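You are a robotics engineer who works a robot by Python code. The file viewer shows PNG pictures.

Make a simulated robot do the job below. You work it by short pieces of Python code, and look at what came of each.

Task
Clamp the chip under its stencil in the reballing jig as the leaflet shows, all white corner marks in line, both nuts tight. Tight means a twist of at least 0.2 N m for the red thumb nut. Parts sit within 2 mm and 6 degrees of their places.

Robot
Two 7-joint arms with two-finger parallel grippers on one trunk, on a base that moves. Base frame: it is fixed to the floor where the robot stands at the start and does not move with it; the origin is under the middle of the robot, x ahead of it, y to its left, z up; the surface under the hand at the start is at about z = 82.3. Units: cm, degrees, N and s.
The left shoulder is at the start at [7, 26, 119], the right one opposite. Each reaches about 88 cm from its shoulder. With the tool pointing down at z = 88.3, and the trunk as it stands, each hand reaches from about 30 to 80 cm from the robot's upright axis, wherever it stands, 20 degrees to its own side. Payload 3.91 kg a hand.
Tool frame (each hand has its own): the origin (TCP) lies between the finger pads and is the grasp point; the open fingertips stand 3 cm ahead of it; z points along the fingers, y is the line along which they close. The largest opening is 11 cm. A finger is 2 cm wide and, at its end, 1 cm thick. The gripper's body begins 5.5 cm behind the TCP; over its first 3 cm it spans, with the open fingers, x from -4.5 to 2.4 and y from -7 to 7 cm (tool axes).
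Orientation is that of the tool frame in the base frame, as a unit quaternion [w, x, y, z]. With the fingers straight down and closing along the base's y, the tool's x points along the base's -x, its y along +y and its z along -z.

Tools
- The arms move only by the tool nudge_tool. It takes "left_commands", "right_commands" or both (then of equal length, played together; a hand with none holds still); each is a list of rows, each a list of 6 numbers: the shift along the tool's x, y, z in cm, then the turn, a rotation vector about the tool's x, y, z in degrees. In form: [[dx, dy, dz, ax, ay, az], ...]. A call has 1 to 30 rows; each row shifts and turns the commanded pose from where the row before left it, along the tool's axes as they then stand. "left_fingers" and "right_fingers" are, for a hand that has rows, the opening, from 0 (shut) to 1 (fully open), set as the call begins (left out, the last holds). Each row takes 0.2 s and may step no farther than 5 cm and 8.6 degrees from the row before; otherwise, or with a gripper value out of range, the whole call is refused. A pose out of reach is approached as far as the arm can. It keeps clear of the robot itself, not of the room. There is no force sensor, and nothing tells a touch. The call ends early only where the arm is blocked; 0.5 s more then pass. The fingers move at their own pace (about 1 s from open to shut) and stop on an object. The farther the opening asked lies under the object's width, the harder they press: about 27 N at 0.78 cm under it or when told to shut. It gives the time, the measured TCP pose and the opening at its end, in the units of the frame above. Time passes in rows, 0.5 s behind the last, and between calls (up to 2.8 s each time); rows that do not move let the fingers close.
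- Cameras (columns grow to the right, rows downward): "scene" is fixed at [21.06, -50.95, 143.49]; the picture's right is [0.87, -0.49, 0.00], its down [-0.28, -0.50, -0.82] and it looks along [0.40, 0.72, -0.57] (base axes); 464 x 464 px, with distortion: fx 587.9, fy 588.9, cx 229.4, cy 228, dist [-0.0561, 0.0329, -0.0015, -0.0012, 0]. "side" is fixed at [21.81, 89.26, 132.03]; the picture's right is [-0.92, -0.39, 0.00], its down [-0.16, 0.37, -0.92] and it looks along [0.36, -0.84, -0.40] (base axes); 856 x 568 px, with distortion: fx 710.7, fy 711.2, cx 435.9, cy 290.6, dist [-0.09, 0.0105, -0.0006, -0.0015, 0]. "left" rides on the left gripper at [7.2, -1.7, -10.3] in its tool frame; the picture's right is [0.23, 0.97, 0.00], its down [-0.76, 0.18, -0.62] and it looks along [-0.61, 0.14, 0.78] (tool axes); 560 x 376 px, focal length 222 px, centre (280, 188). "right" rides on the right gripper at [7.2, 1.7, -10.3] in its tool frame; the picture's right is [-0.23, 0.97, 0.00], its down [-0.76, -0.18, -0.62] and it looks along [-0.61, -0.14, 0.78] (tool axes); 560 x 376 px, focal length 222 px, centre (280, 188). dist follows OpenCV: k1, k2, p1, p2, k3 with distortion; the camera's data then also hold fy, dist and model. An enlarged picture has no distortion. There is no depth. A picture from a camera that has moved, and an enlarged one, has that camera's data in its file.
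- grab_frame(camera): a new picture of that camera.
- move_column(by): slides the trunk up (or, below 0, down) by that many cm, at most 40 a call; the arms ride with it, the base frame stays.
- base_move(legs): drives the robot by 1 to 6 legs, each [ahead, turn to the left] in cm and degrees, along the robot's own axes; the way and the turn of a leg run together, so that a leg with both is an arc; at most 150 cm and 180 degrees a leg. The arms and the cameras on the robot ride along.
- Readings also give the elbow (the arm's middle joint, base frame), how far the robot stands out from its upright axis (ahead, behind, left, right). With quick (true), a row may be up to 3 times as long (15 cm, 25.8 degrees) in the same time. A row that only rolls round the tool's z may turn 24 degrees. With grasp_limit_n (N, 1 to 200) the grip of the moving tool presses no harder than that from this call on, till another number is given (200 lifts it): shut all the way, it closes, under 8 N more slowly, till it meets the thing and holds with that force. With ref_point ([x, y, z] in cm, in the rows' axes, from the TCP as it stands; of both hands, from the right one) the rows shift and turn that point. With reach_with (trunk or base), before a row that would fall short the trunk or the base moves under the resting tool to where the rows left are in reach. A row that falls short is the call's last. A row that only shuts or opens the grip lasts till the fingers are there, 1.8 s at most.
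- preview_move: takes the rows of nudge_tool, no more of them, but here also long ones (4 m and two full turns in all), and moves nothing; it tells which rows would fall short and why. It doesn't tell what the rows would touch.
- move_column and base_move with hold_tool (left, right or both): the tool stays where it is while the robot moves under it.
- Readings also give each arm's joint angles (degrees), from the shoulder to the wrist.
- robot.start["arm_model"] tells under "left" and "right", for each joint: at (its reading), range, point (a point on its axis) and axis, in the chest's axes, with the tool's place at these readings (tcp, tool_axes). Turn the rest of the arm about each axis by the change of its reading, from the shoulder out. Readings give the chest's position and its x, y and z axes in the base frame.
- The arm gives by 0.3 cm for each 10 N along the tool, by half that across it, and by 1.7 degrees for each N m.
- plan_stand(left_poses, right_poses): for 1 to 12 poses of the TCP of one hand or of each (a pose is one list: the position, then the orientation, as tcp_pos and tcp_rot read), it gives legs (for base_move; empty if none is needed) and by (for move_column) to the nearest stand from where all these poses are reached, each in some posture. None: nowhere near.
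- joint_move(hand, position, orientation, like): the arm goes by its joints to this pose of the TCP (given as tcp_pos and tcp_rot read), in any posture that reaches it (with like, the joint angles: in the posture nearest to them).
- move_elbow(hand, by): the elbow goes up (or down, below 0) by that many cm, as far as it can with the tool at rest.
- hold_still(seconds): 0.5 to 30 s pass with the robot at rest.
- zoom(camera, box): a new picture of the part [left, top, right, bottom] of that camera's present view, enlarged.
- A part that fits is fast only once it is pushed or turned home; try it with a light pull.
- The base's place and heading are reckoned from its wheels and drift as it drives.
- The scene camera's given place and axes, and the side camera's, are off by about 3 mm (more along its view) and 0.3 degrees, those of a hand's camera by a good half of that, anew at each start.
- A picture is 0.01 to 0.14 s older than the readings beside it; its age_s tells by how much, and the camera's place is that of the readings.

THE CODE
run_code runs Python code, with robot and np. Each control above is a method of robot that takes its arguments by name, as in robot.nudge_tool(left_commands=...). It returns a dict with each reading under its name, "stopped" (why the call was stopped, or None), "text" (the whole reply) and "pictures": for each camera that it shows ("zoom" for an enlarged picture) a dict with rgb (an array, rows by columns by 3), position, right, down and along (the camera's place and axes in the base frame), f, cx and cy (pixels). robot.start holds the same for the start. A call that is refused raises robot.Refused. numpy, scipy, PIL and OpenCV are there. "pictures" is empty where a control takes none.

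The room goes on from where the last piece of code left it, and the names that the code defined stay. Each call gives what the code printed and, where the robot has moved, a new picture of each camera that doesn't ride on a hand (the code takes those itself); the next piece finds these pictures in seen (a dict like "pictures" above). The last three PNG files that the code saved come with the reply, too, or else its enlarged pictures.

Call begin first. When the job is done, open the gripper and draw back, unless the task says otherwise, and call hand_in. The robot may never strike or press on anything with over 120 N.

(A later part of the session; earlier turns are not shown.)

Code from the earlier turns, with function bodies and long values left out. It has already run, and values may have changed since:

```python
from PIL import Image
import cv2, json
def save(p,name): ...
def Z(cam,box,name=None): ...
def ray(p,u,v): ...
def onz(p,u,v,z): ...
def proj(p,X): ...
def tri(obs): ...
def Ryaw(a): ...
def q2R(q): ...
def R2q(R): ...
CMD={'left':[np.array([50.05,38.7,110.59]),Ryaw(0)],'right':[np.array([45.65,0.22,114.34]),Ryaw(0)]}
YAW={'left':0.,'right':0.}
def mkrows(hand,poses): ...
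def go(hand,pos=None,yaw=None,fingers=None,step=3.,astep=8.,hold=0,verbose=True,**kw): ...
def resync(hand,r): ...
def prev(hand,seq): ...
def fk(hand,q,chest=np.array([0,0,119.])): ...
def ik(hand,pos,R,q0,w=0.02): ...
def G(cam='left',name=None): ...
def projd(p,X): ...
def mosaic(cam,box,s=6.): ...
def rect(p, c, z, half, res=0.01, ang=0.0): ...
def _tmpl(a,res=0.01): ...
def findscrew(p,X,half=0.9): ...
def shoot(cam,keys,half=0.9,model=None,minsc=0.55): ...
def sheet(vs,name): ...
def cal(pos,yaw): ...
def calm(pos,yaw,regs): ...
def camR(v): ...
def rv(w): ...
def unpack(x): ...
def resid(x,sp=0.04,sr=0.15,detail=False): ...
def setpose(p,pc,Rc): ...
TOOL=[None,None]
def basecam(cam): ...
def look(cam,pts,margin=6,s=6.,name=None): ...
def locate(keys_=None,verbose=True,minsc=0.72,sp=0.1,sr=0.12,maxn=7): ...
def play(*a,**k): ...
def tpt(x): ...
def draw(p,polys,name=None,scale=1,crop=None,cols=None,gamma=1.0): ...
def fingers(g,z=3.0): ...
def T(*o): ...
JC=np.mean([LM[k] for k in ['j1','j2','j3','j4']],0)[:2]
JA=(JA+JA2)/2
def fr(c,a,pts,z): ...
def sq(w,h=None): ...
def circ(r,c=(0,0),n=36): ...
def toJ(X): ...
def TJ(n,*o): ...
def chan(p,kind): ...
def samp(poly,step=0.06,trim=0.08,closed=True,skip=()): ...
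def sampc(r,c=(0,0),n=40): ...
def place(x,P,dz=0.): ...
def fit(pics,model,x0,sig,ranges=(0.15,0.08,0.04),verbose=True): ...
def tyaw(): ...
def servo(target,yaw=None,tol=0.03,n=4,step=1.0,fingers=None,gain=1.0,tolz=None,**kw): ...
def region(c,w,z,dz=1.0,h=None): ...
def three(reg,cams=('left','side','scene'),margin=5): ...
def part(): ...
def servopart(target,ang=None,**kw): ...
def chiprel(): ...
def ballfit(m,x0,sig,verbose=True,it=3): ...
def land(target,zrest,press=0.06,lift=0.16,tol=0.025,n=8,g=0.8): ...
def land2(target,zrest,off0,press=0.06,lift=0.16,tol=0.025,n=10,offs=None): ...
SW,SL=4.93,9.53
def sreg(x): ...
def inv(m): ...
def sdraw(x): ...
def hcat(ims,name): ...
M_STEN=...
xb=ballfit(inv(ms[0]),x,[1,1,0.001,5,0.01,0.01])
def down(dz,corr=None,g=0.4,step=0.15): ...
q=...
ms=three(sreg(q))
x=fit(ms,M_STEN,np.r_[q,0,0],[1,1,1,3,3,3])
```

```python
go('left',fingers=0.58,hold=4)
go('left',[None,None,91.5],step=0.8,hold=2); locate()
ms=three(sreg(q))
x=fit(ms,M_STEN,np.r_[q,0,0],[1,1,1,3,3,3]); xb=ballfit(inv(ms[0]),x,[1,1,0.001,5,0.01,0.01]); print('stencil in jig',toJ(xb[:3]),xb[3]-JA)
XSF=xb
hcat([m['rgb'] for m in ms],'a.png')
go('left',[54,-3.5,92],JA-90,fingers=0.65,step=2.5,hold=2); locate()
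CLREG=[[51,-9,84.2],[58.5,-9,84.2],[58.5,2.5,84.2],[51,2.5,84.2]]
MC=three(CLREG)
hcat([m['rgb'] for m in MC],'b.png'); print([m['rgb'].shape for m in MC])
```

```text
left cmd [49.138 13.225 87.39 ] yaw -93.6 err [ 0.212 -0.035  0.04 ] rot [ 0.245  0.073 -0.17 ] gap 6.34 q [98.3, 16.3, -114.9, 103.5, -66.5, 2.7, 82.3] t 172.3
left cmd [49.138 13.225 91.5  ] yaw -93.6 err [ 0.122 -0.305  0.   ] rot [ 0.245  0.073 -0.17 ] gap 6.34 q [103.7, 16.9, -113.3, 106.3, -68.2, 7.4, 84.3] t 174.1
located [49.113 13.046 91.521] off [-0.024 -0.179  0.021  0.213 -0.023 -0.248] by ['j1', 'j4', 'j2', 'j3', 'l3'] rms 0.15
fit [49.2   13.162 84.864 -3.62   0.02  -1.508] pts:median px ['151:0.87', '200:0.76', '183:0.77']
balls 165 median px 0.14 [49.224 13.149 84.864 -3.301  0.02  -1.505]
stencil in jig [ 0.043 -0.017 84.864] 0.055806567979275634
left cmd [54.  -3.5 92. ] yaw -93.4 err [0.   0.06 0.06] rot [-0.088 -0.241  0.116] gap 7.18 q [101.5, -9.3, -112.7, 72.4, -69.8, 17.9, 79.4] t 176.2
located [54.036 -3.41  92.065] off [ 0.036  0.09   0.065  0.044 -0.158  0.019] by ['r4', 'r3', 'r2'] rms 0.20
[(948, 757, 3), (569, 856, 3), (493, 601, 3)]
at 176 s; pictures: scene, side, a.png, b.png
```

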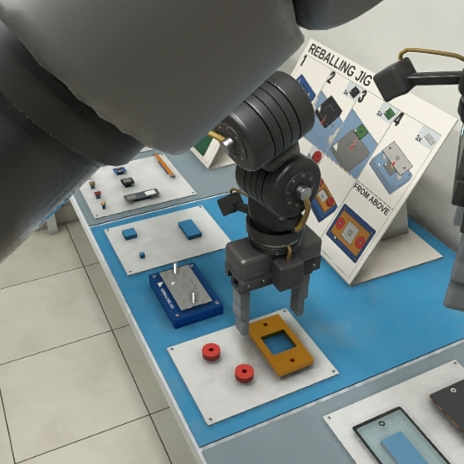

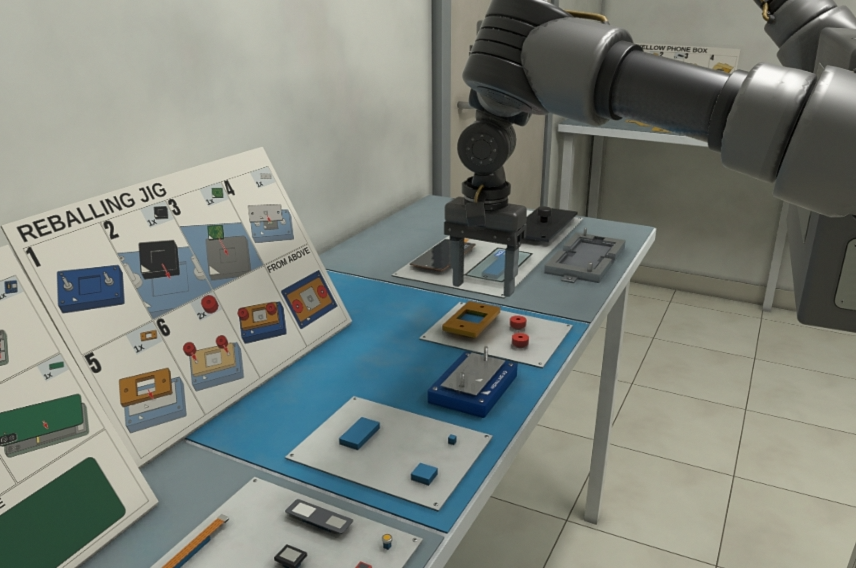

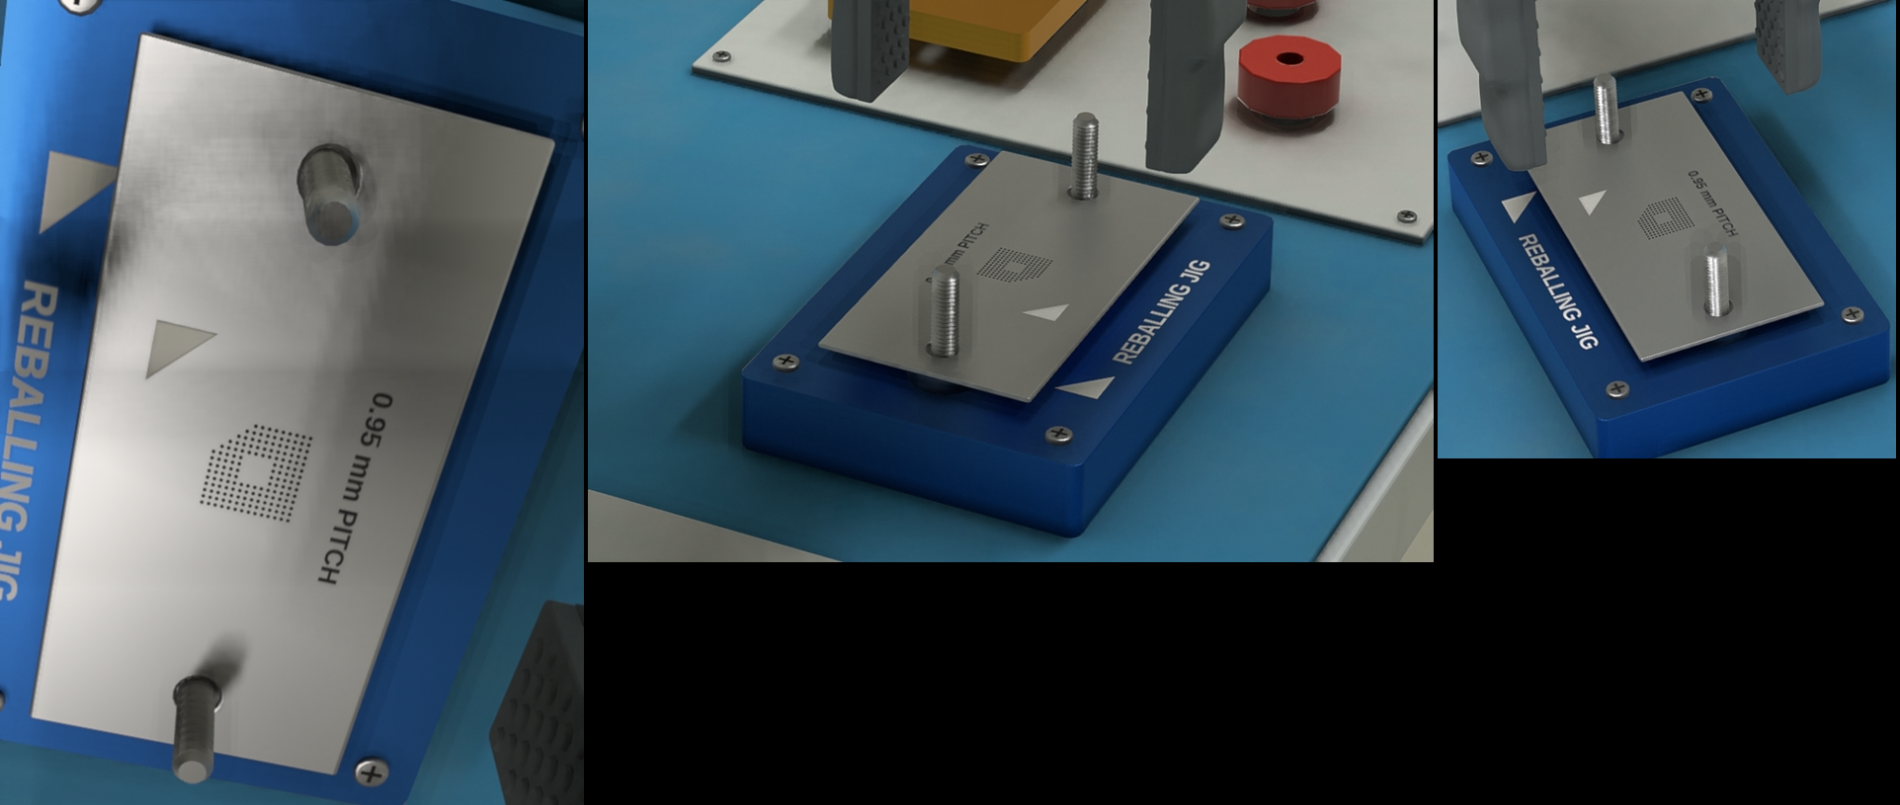

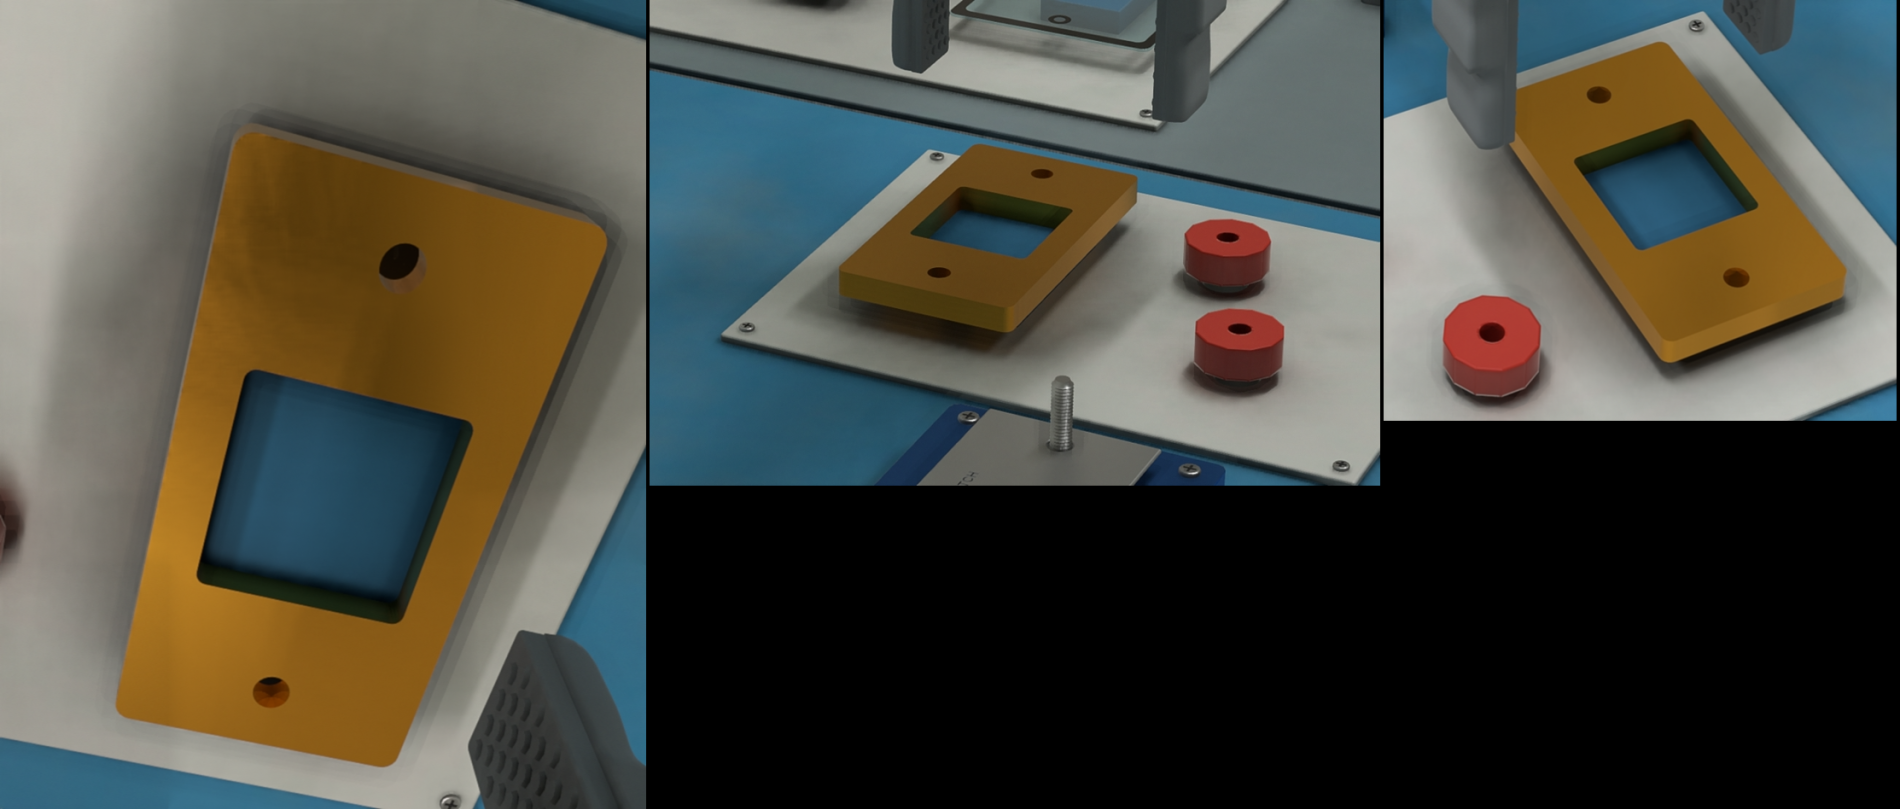

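```python
xb=ballfit(inv(ms[0]),XSF,[1,1,1,5,5,5]); print('stencil',toJ(xb[:3]),xb[3]-JA,xb[4:])
s=1900/2226; a,c,d=MC; oc=761; od=761+860
def U(m,u,v,o=0): return (m,u/s-o,v/s)
h1=T(U(a,403,268),U(c,939,272,oc),U(d,1599,94,od)); h2=T(U(a,271,692),U(c,1042,173,oc),U(d,1736,277,od))
XK=np.r_[(h1+h2)/2,np.degrees(np.arctan2(*(h1-h2)[[1,0]]))-90]; print(XK,np.linalg.norm(h1-h2))
ims=[rect(m,XK,XK[2],(3.2,5.6),0.0125,XK[3])[0] for m in MC]; hcat(ims,'a.png')
```

```text
balls 165 median px 0.06 [49.224 13.153 84.871 -3.621 -0.063 -0.06 ]
stencil [ 0.042 -0.014 84.871] -0.26373688937844353 [-0.063 -0.06 ]
[55.93   0.382 84.425] [0.012 0.013 0.008]
[55.478 -7.191 84.425] [0.018 0.017 0.007]
[55.704 -3.404 84.425 -3.414] 7.585640320977544
at 176 s; pictures: a.png
```

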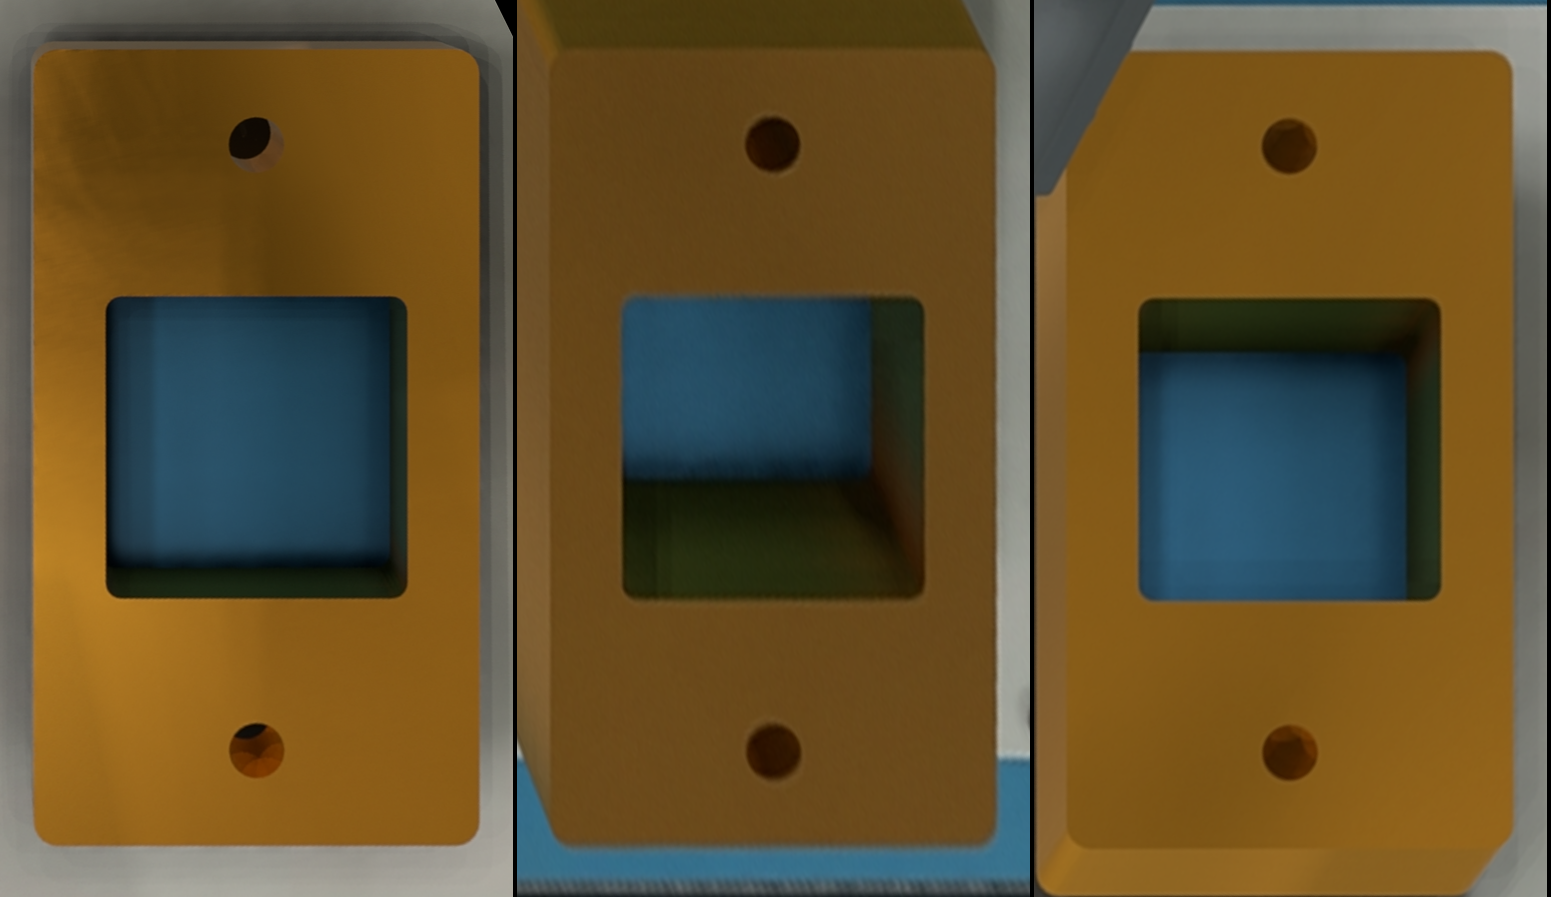

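```python
KW,KL=5.58,9.96
Pw,Nw=samp(sq(3.77),0.12,0.3)
M_CL=[(Pw,Nw,0,'r',-1,3),(*samp(sq(KW,KL),0.2,0.4),0,'orange',1,8),(*sampc(0.345,(0,3.79)),0,'r',-1,3),(*sampc(0.345,(0,-3.79)),0,'r',-1,3)]
def kreg(x): return np.r_[place(x,sq(KW,KL)),place(x,sq(KW,KL),-0.9)]
def kdraw(x): return [place(x,sq(KW,KL)),place(x,sq(3.77)),place(x,circ(0.345,(0,3.79))),place(x,circ(0.345,(0,-3.79)))]
XK=fit(MC,M_CL,XK,[1,1,1,3],ranges=(0.08,0.05,0.03))
go('left',[XK[0],XK[1],88.6],XK[3]-90,step=1,hold=1); locate()
servo([XK[0],XK[1],86.72],XK[3]-90,tol=0.06,n=3,step=0.5,gain=0.5,tolz=0.08)
m=look('left',kreg(XK),3); x=fit([m],M_CL,XK,[1,1,1,3])
if np.abs(x[:3]-XK[:3]).max()<0.15:
    go('left',fingers=0.56,hold=2)
    go('left',fingers=0.0,hold=6,grasp_limit_n=15)
    go('left',[None,None,CMD['left'][0][2]+1.0],step=0.25,hold=1); locate()
    q=np.r_[tpt([0,0,2.3]),tyaw()+90]
    ms=three(kreg(q)); hcat([m['rgb'] for m in ms],'a.png')
```

```text
fit [55.707 -3.401 84.413 -3.386] pts:median px ['306:0.18', '252:0.31', '265:0.20']
left cmd [55.707 -3.401 88.6  ] yaw -93.4 err [ 0.103 -0.139 -0.1  ] rot [ 0.079 -0.083  0.062] gap 7.18 q [97.5, -11.3, -116.1, 65.2, -67.6, 17.9, 75.1] t 177.4
located [55.748 -3.449 88.531] off [ 0.042 -0.048 -0.069  0.063 -0.128  0.01 ] by ['r4', 'r3', 'r2'] rms 0.16
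located [55.692 -3.391 86.732] off [ 0.027 -0.037 -0.058  0.074 -0.164  0.034] by ['r4', 'r3', 'r2'] rms 0.18
servo left error [ 0.015 -0.011 -0.012] yaw -93.36178306260562
fit [55.708 -3.396 84.414 -3.39 ] pts:median px ['291:0.23']
left cmd [55.665 -3.353 86.789] yaw -93.4 err [ 0.025 -0.067 -0.079] rot [ 0.079 -0.083  0.072] gap 6.16 q [95.5, -11.4, -116.9, 64.4, -66.6, 16.5, 74.7] t 180.1
left cmd [55.665 -3.353 86.789] yaw -93.4 err [-0.065  0.013  0.051] rot [ 0.079 -0.083  0.072] gap 5.56 q [95.6, -11.4, -116.9, 64.3, -66.7, 16.6, 74.6] t 182.3
left cmd [55.665 -3.353 87.789] yaw -93.4 err [-0.055 -0.197  0.021] rot [ 0.079 -0.083  0.072] gap 5.56 q [96.8, -11.6, -117.4, 64.9, -66.3, 17.8, 75.4] t 183.6
located [55.706 -3.419 87.795] off [ 0.041 -0.065  0.006  0.069 -0.13   0.036] by ['r4', 'r3', 'r2'] rms 0.20
at 184 s; pictures: scene, side, a.png
```

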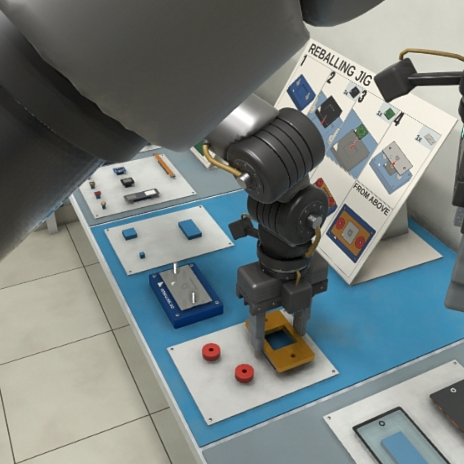

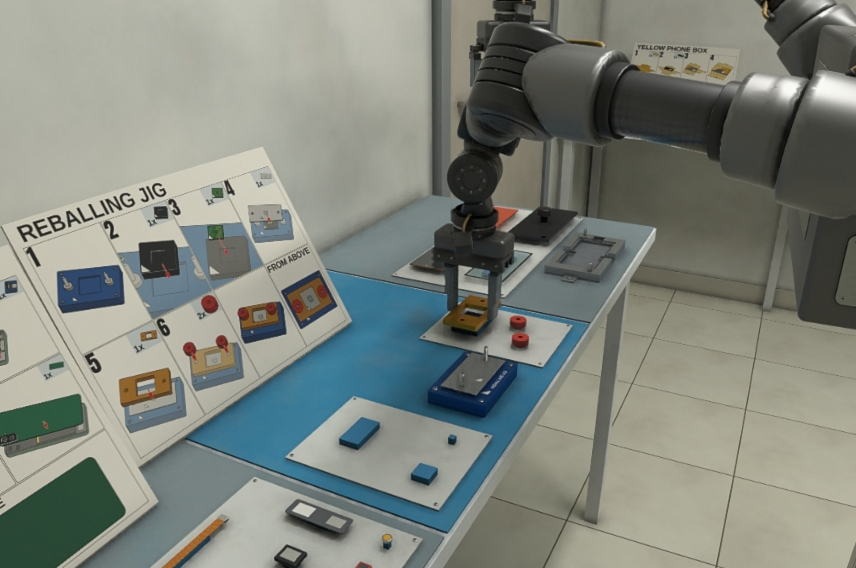

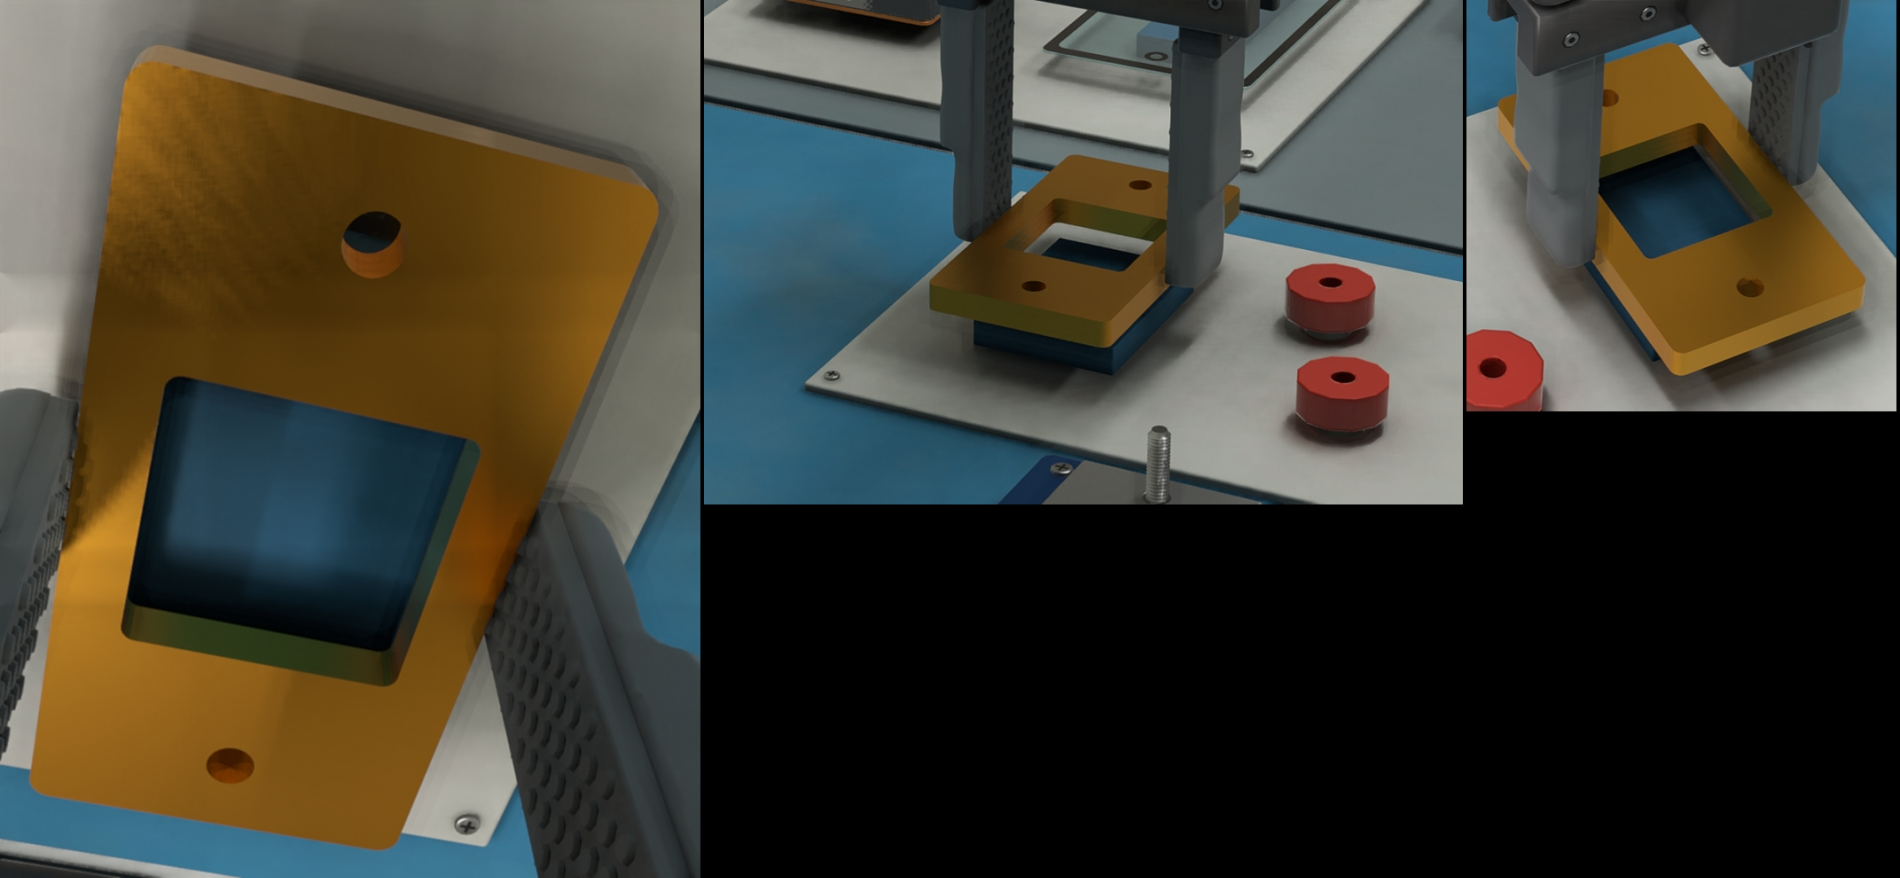

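```python
go('left',[None,None,91.8],step=1.0,verbose=False)
go('left',[JC[0],JC[1],91.8],JA-90,step=2,hold=1)
go('left',[JC[0],JC[1],90.7],step=0.5,hold=2); locate()
q=np.r_[tpt([0,0,2.32]),tyaw()+90]
ms=three(kreg(q))
x=fit(ms,M_CL,np.r_[q,0,0],[1,1,1,3,3,3])
hcat([draw(m,kdraw(x)+[place(x,sq(KW,KL),-0.9)],scale=1,gamma=0.8) for m in ms],'a.png')
INH=TOOL[1].T@(x[:3]-TOOL[0]); INA=x[3]-tyaw()
print('in jig',toJ(x[:3]),x[3]-JA,'in tool',INH)
```

```text
left cmd [49.183 13.169 91.8  ] yaw -93.4 err [ 0.197 -0.189 -0.22 ] rot [ 0.079 -0.083  0.033] gap 5.56 q [103.2, 17.1, -112.8, 106.1, -68.6, 6.9, 84.5] t 187.4
left cmd [49.183 13.169 90.7  ] yaw -93.4 err [ 0.007 -0.079  0.01 ] rot [ 0.079 -0.083  0.033] gap 5.56 q [101.9, 16.9, -113.2, 105.7, -68.2, 5.7, 84.3] t 188.5
located [49.162 13.019 90.685] off [-0.02  -0.15  -0.015  0.018 -0.11   0.011] by ['j1', 'j4', 'l3'] rms 0.08
fit [49.166 12.91  88.3   -3.333 -0.208 -0.13 ] pts:median px ['269:0.39', '220:0.88', '250:0.25']
in jig [-0.001 -0.259 88.3  ] 0.023508198430403304 in tool [-0.11   0.006  2.386]
at 189 s; pictures: scene, side, a.png
```

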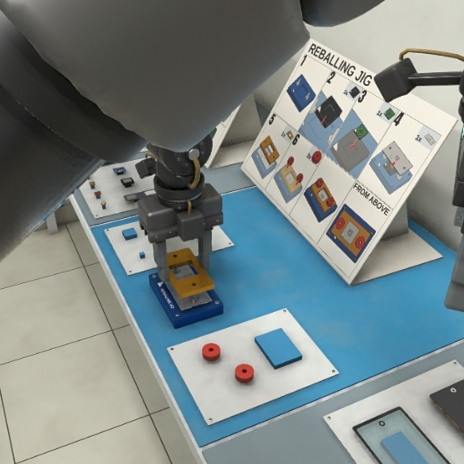

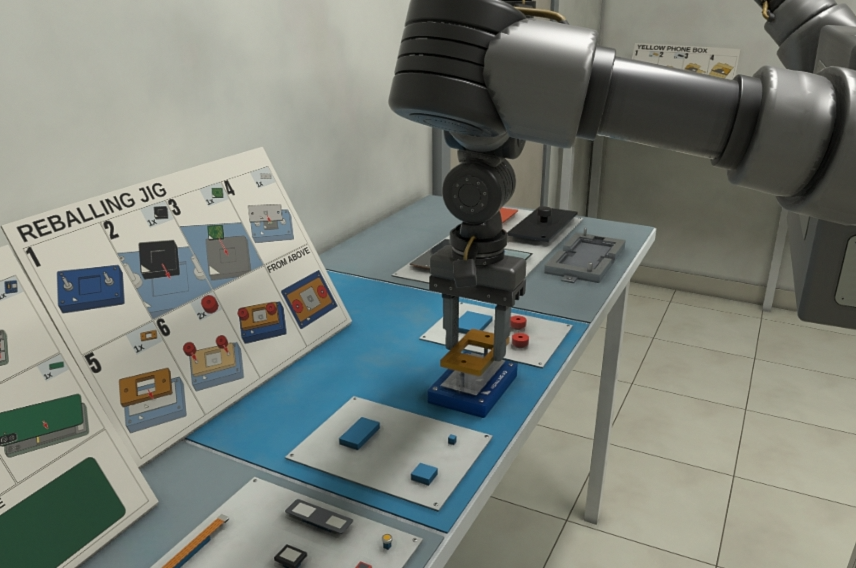

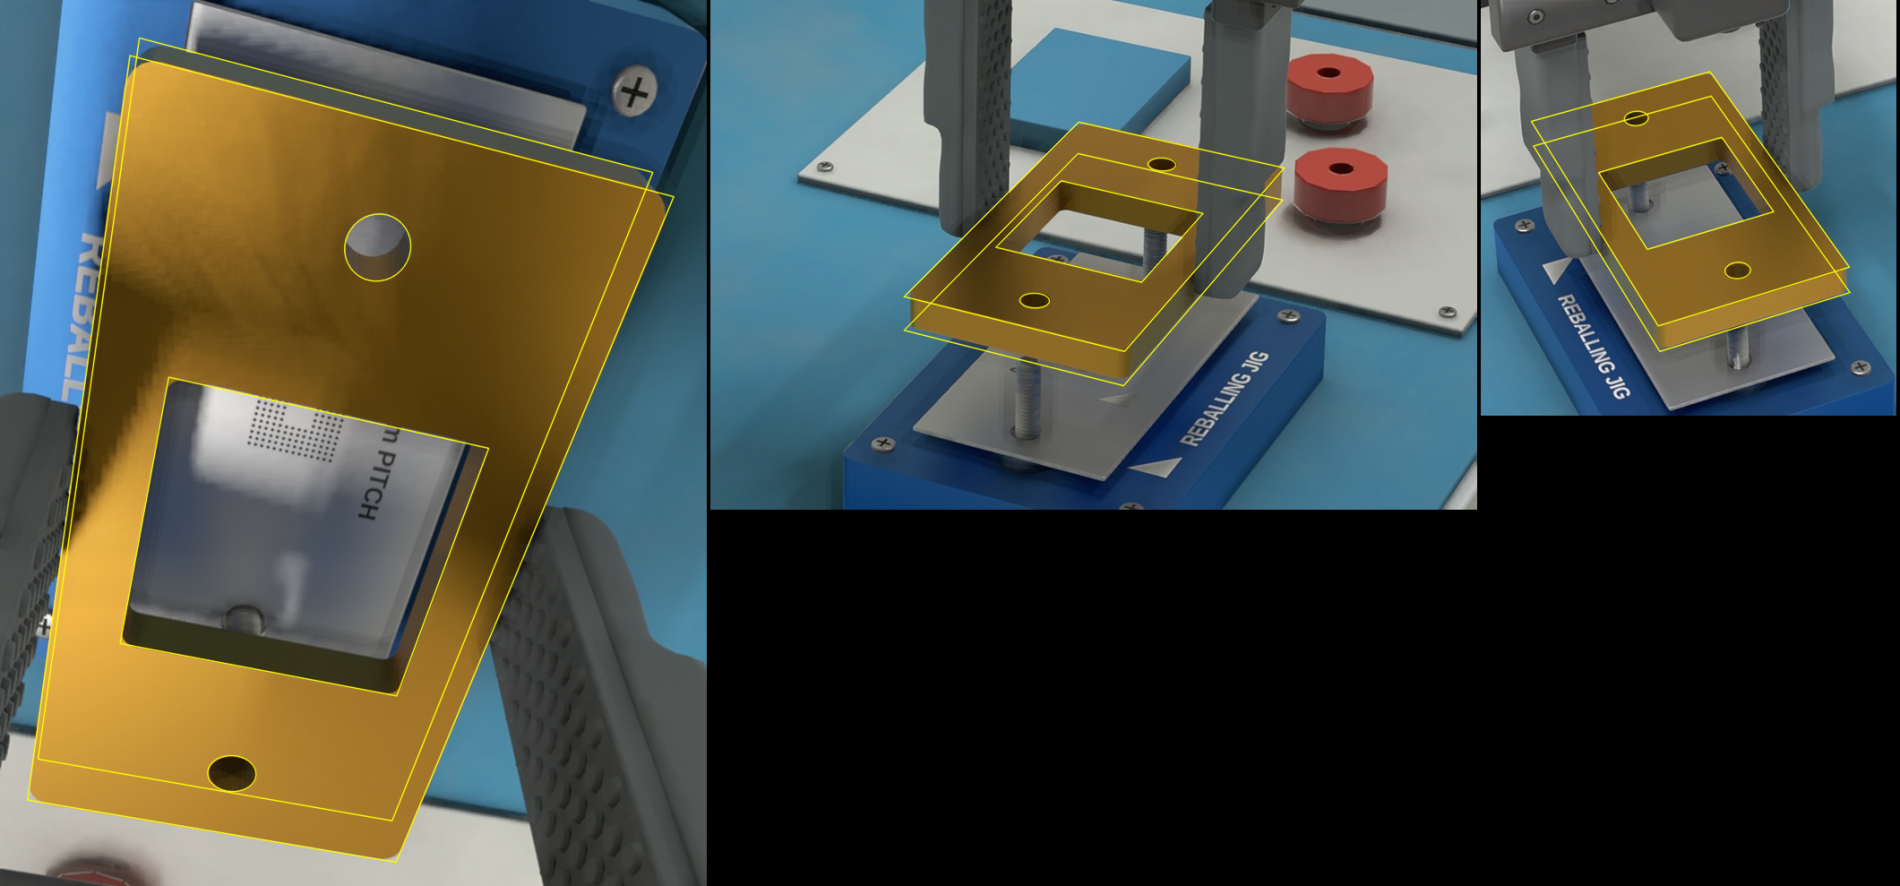

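```python
q=down(0.2,JC,g=0.9); q=down(0.15,JC,g=0.4)
for i in range(5):
    if np.abs(q[:2]-JC).max()<0.05: break
    q=down(0.0,JC,g=0.4)
for dz in [0.2,0.2,0.2,0.25]:
    q=down(dz,JC,g=0.4)
    if TOOL[0][2]-CMD['left'][0][2]>0.2: print('held up'); break
ms=three(kreg(q))
x=fit(ms,M_CL,np.r_[q,0,0],[1,1,1,3,3,3]); print(toJ(x[:3]))
hcat([m['rgb'] for m in ms],'a.png')
```

```text
cmd z 90.500 part [-0.036 -0.01  88.157] ang 0.01 off [-0.055 -0.132  0.043  0.03  -0.111 -0.001]
cmd z 90.350 part [ 0.034 -0.011 87.955] ang 0.02 off [ 0.    -0.139 -0.009  0.019 -0.107  0.01 ]
cmd z 90.150 part [-0.039  0.029 87.803] ang 0.01 off [-0.057 -0.101  0.039  0.033 -0.1   -0.001]
cmd z 89.950 part [ 0.064 -0.006 87.586] ang 0.03 off [ 0.029 -0.13   0.022  0.022 -0.096  0.018]
cmd z 89.750 part [-0.031  0.04  87.349] ang -0.01 off [-0.037 -0.087 -0.015  0.172 -0.094 -0.024]
cmd z 89.500 part [-0.047 -0.049 87.077] ang 0.02 off [-0.07  -0.159 -0.037  0.178 -0.105  0.004]
fit [49.135 13.136 87.094 -3.307 -0.017 -0.022] pts:median px ['284:0.27', '251:0.19', '254:0.14']
[-0.045 -0.035 87.094]
at 193 s; pictures: scene, side, a.png
```

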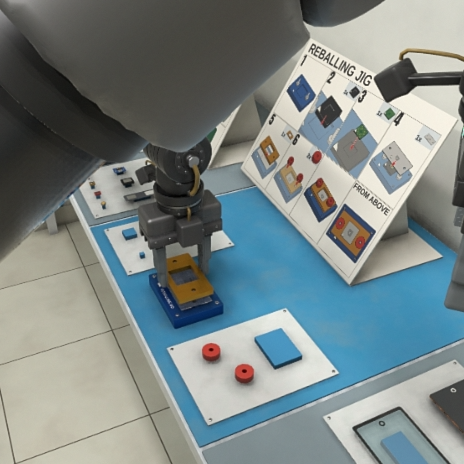

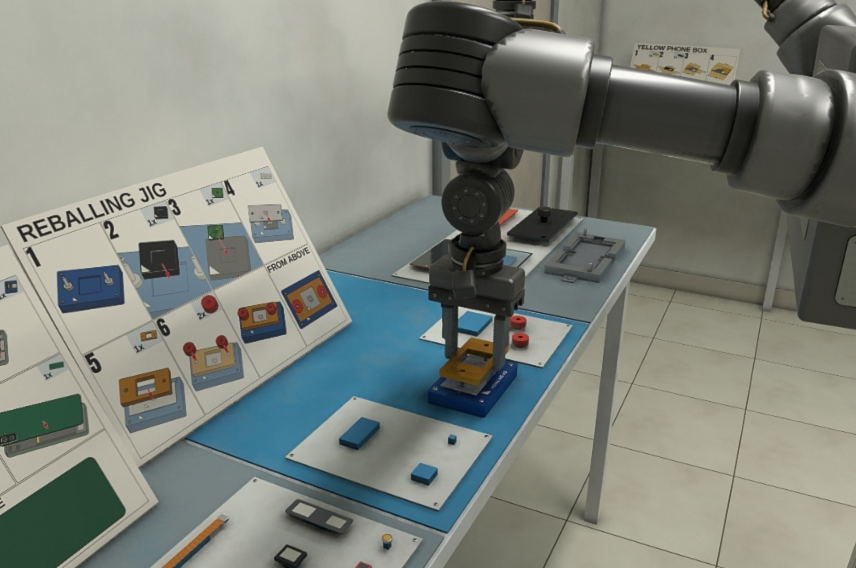

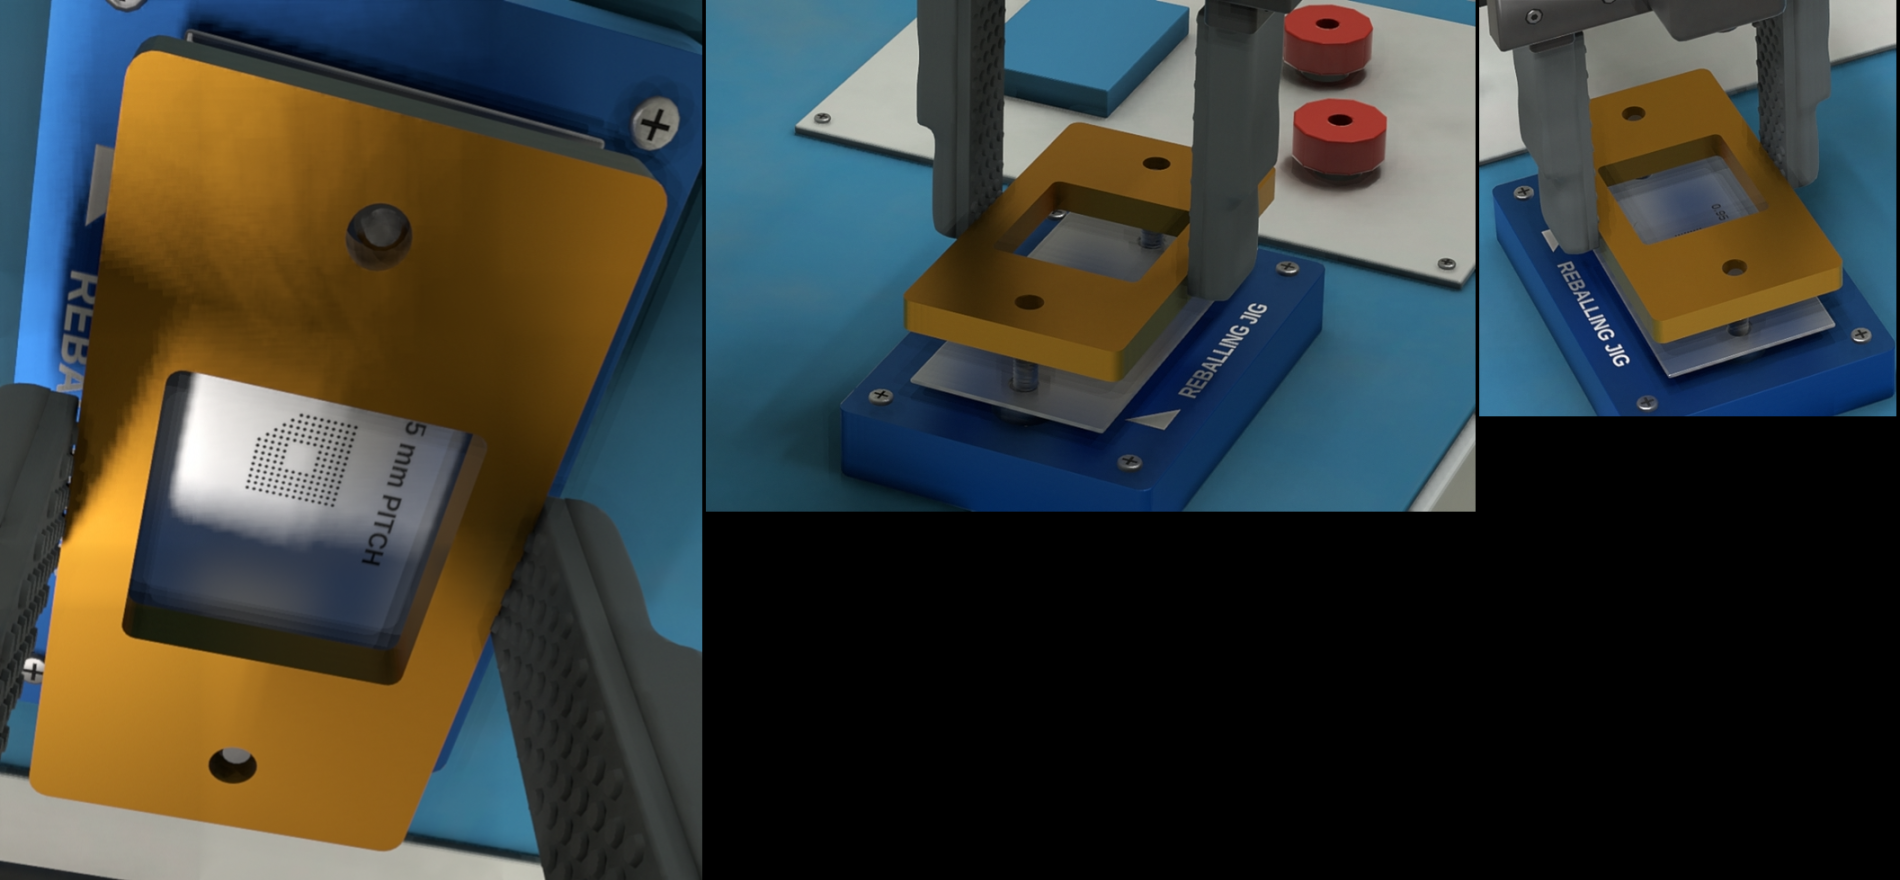

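```python
for dz in [0.4,0.4,0.35,0.15,0.1]:
    q=down(dz,JC,g=0.35)
    if TOOL[0][2]-CMD['left'][0][2]>0.2: print('held up'); break
if q[2]<85.85:
    go('left',fingers=0.63,hold=4)
    go('left',[None,None,92],step=0.8,hold=2); locate()
    ms=three(kreg(q))
    XKF=fit(ms,M_CL,np.r_[q,0,0],[1,1,1,3,3,3]); print('clamp',toJ(XKF[:3]),XKF[3]-JA)
    xb=ballfit(inv(ms[0]),np.r_[XSF[:2],84.87,XSF[3],0,0],[1,1,1,5,5,5]); print('stencil',toJ(xb[:3]),xb[3]-JA,xb[4:])
    hcat([m['rgb'] for m in ms],'a.png')
```

```text
cmd z 89.100 part [-0.057  0.034 86.711] ang 0.01 off [-0.093 -0.092 -0.003  0.176 -0.118 -0.002]
cmd z 88.700 part [ 0.062  0.067 86.359] ang 0.02 off [ 0.009 -0.047  0.045  0.036 -0.115  0.01 ]
cmd z 88.350 part [-0.01   0.062 85.92 ] ang -0.00 off [-0.04  -0.031 -0.044  0.152 -0.083 -0.016]
cmd z 88.200 part [ 0.011  0.066 85.885] ang 0.03 off [-0.022 -0.002  0.071  0.042 -0.108  0.014]
cmd z 88.100 part [ 0.066  0.042 85.697] ang -0.03 off [ 0.038 -0.005 -0.017  0.014 -0.073 -0.041]
left cmd [49.21  13.321 88.1  ] yaw -93.4 err [ 0.05  -0.011 -0.13 ] rot [ 0.162 -0.005  0.033] gap 6.93 q [98.9, 16.9, -114.3, 104.1, -67.0, 3.1, 82.7] t 198.9
left cmd [49.21  13.321 92.   ] yaw -93.4 err [ 0.01  -0.041 -0.15 ] rot [ 0.079 -0.083  0.033] gap 6.93 q [103.7, 17.4, -113.0, 106.4, -68.5, 7.3, 84.4] t 200.4
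located [49.216 13.291 91.863] off [ 0.006 -0.029 -0.137  0.153 -0.096 -0.033] by ['j1', 'j4', 'j2', 'l3'] rms 0.15
fit [49.251 13.215 85.674 -3.366 -0.061 -0.222] pts:median px ['280:0.29', '270:0.18', '248:0.15']
clamp [ 0.066  0.05  85.674] -0.009302725052022787
balls 165 median px 0.06 [49.223 13.154 84.879 -3.603 -0.049 -0.026]
stencil [ 0.041 -0.012 84.879] -0.246491126258237 [-0.049 -0.026]
at 200 s; pictures: scene, side, a.png
```

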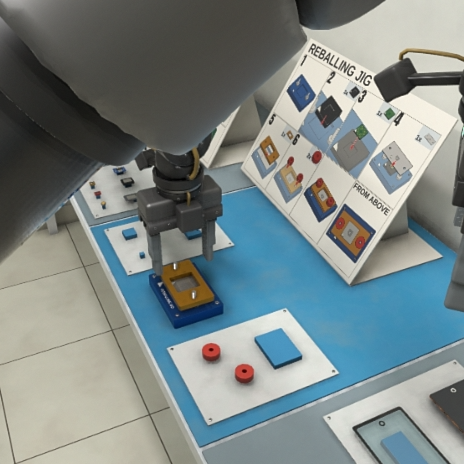

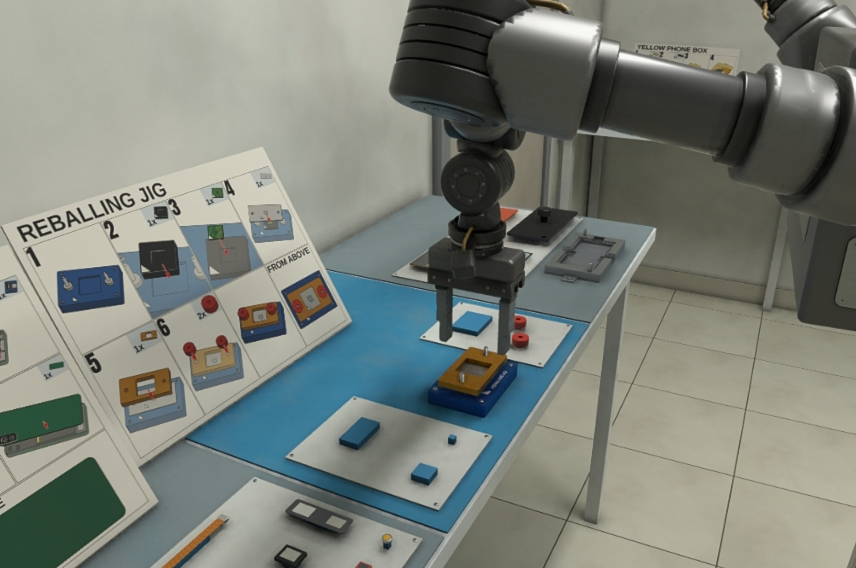

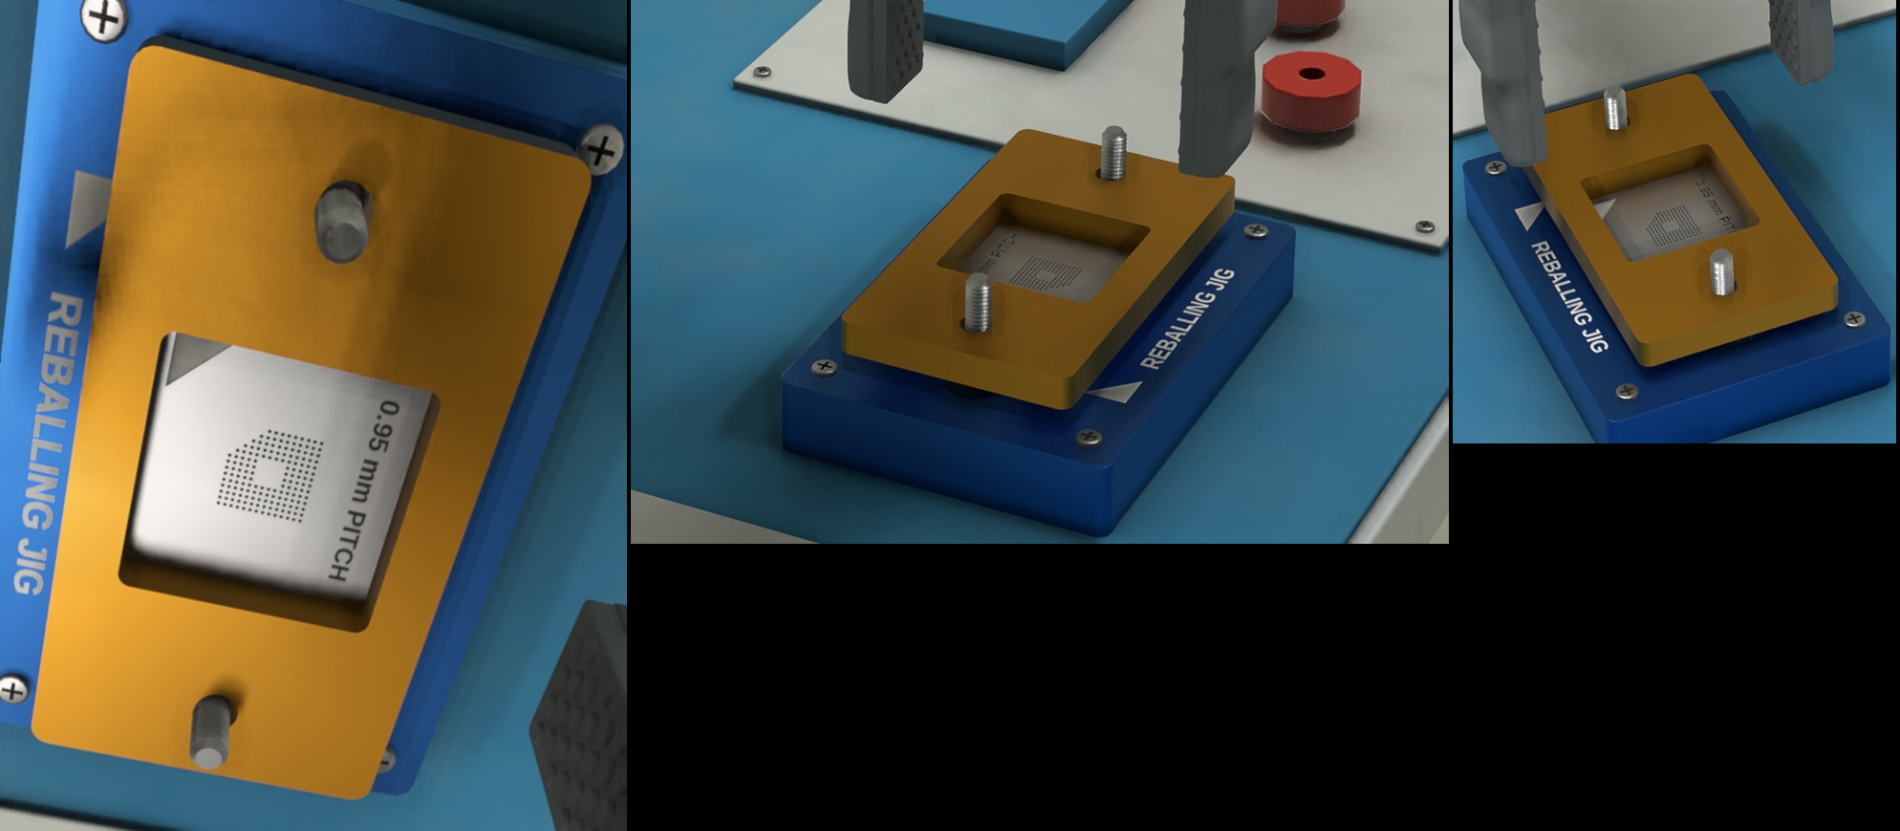

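```python
go('left',[47.2,-2.5,91.5],-90,fingers=0.45,step=2.5,hold=2); locate()
NREG=[[44.5,-7.5,82.7],[50,-7.5,84.5],[50,2,82.7],[44.5,2,84.5]]
MN=three(NREG); print([m['rgb'].shape for m in MN])
save(MN[0],'a.png'); hcat([m['rgb'] for m in MN[1:]],'b.png')
```

```text
left cmd [47.2 -2.5 91.5] yaw -90.0 err [ 0.05 -0.07 -0.1 ] rot [ 0.324  0.    -0.162] gap 4.94 q [101.1, -5.1, -108.4, 91.6, -70.5, 10.4, 96.6] t 202.5
located [47.307 -2.535 91.374] off [ 0.107 -0.035 -0.126  0.215 -0.021 -0.23 ] by ['r1', 'r4', 'r3'] rms 0.17
[(798, 574, 3), (569, 856, 3), (464, 479, 3)]
at 202 s; pictures: scene, side, a.png, b.png
```

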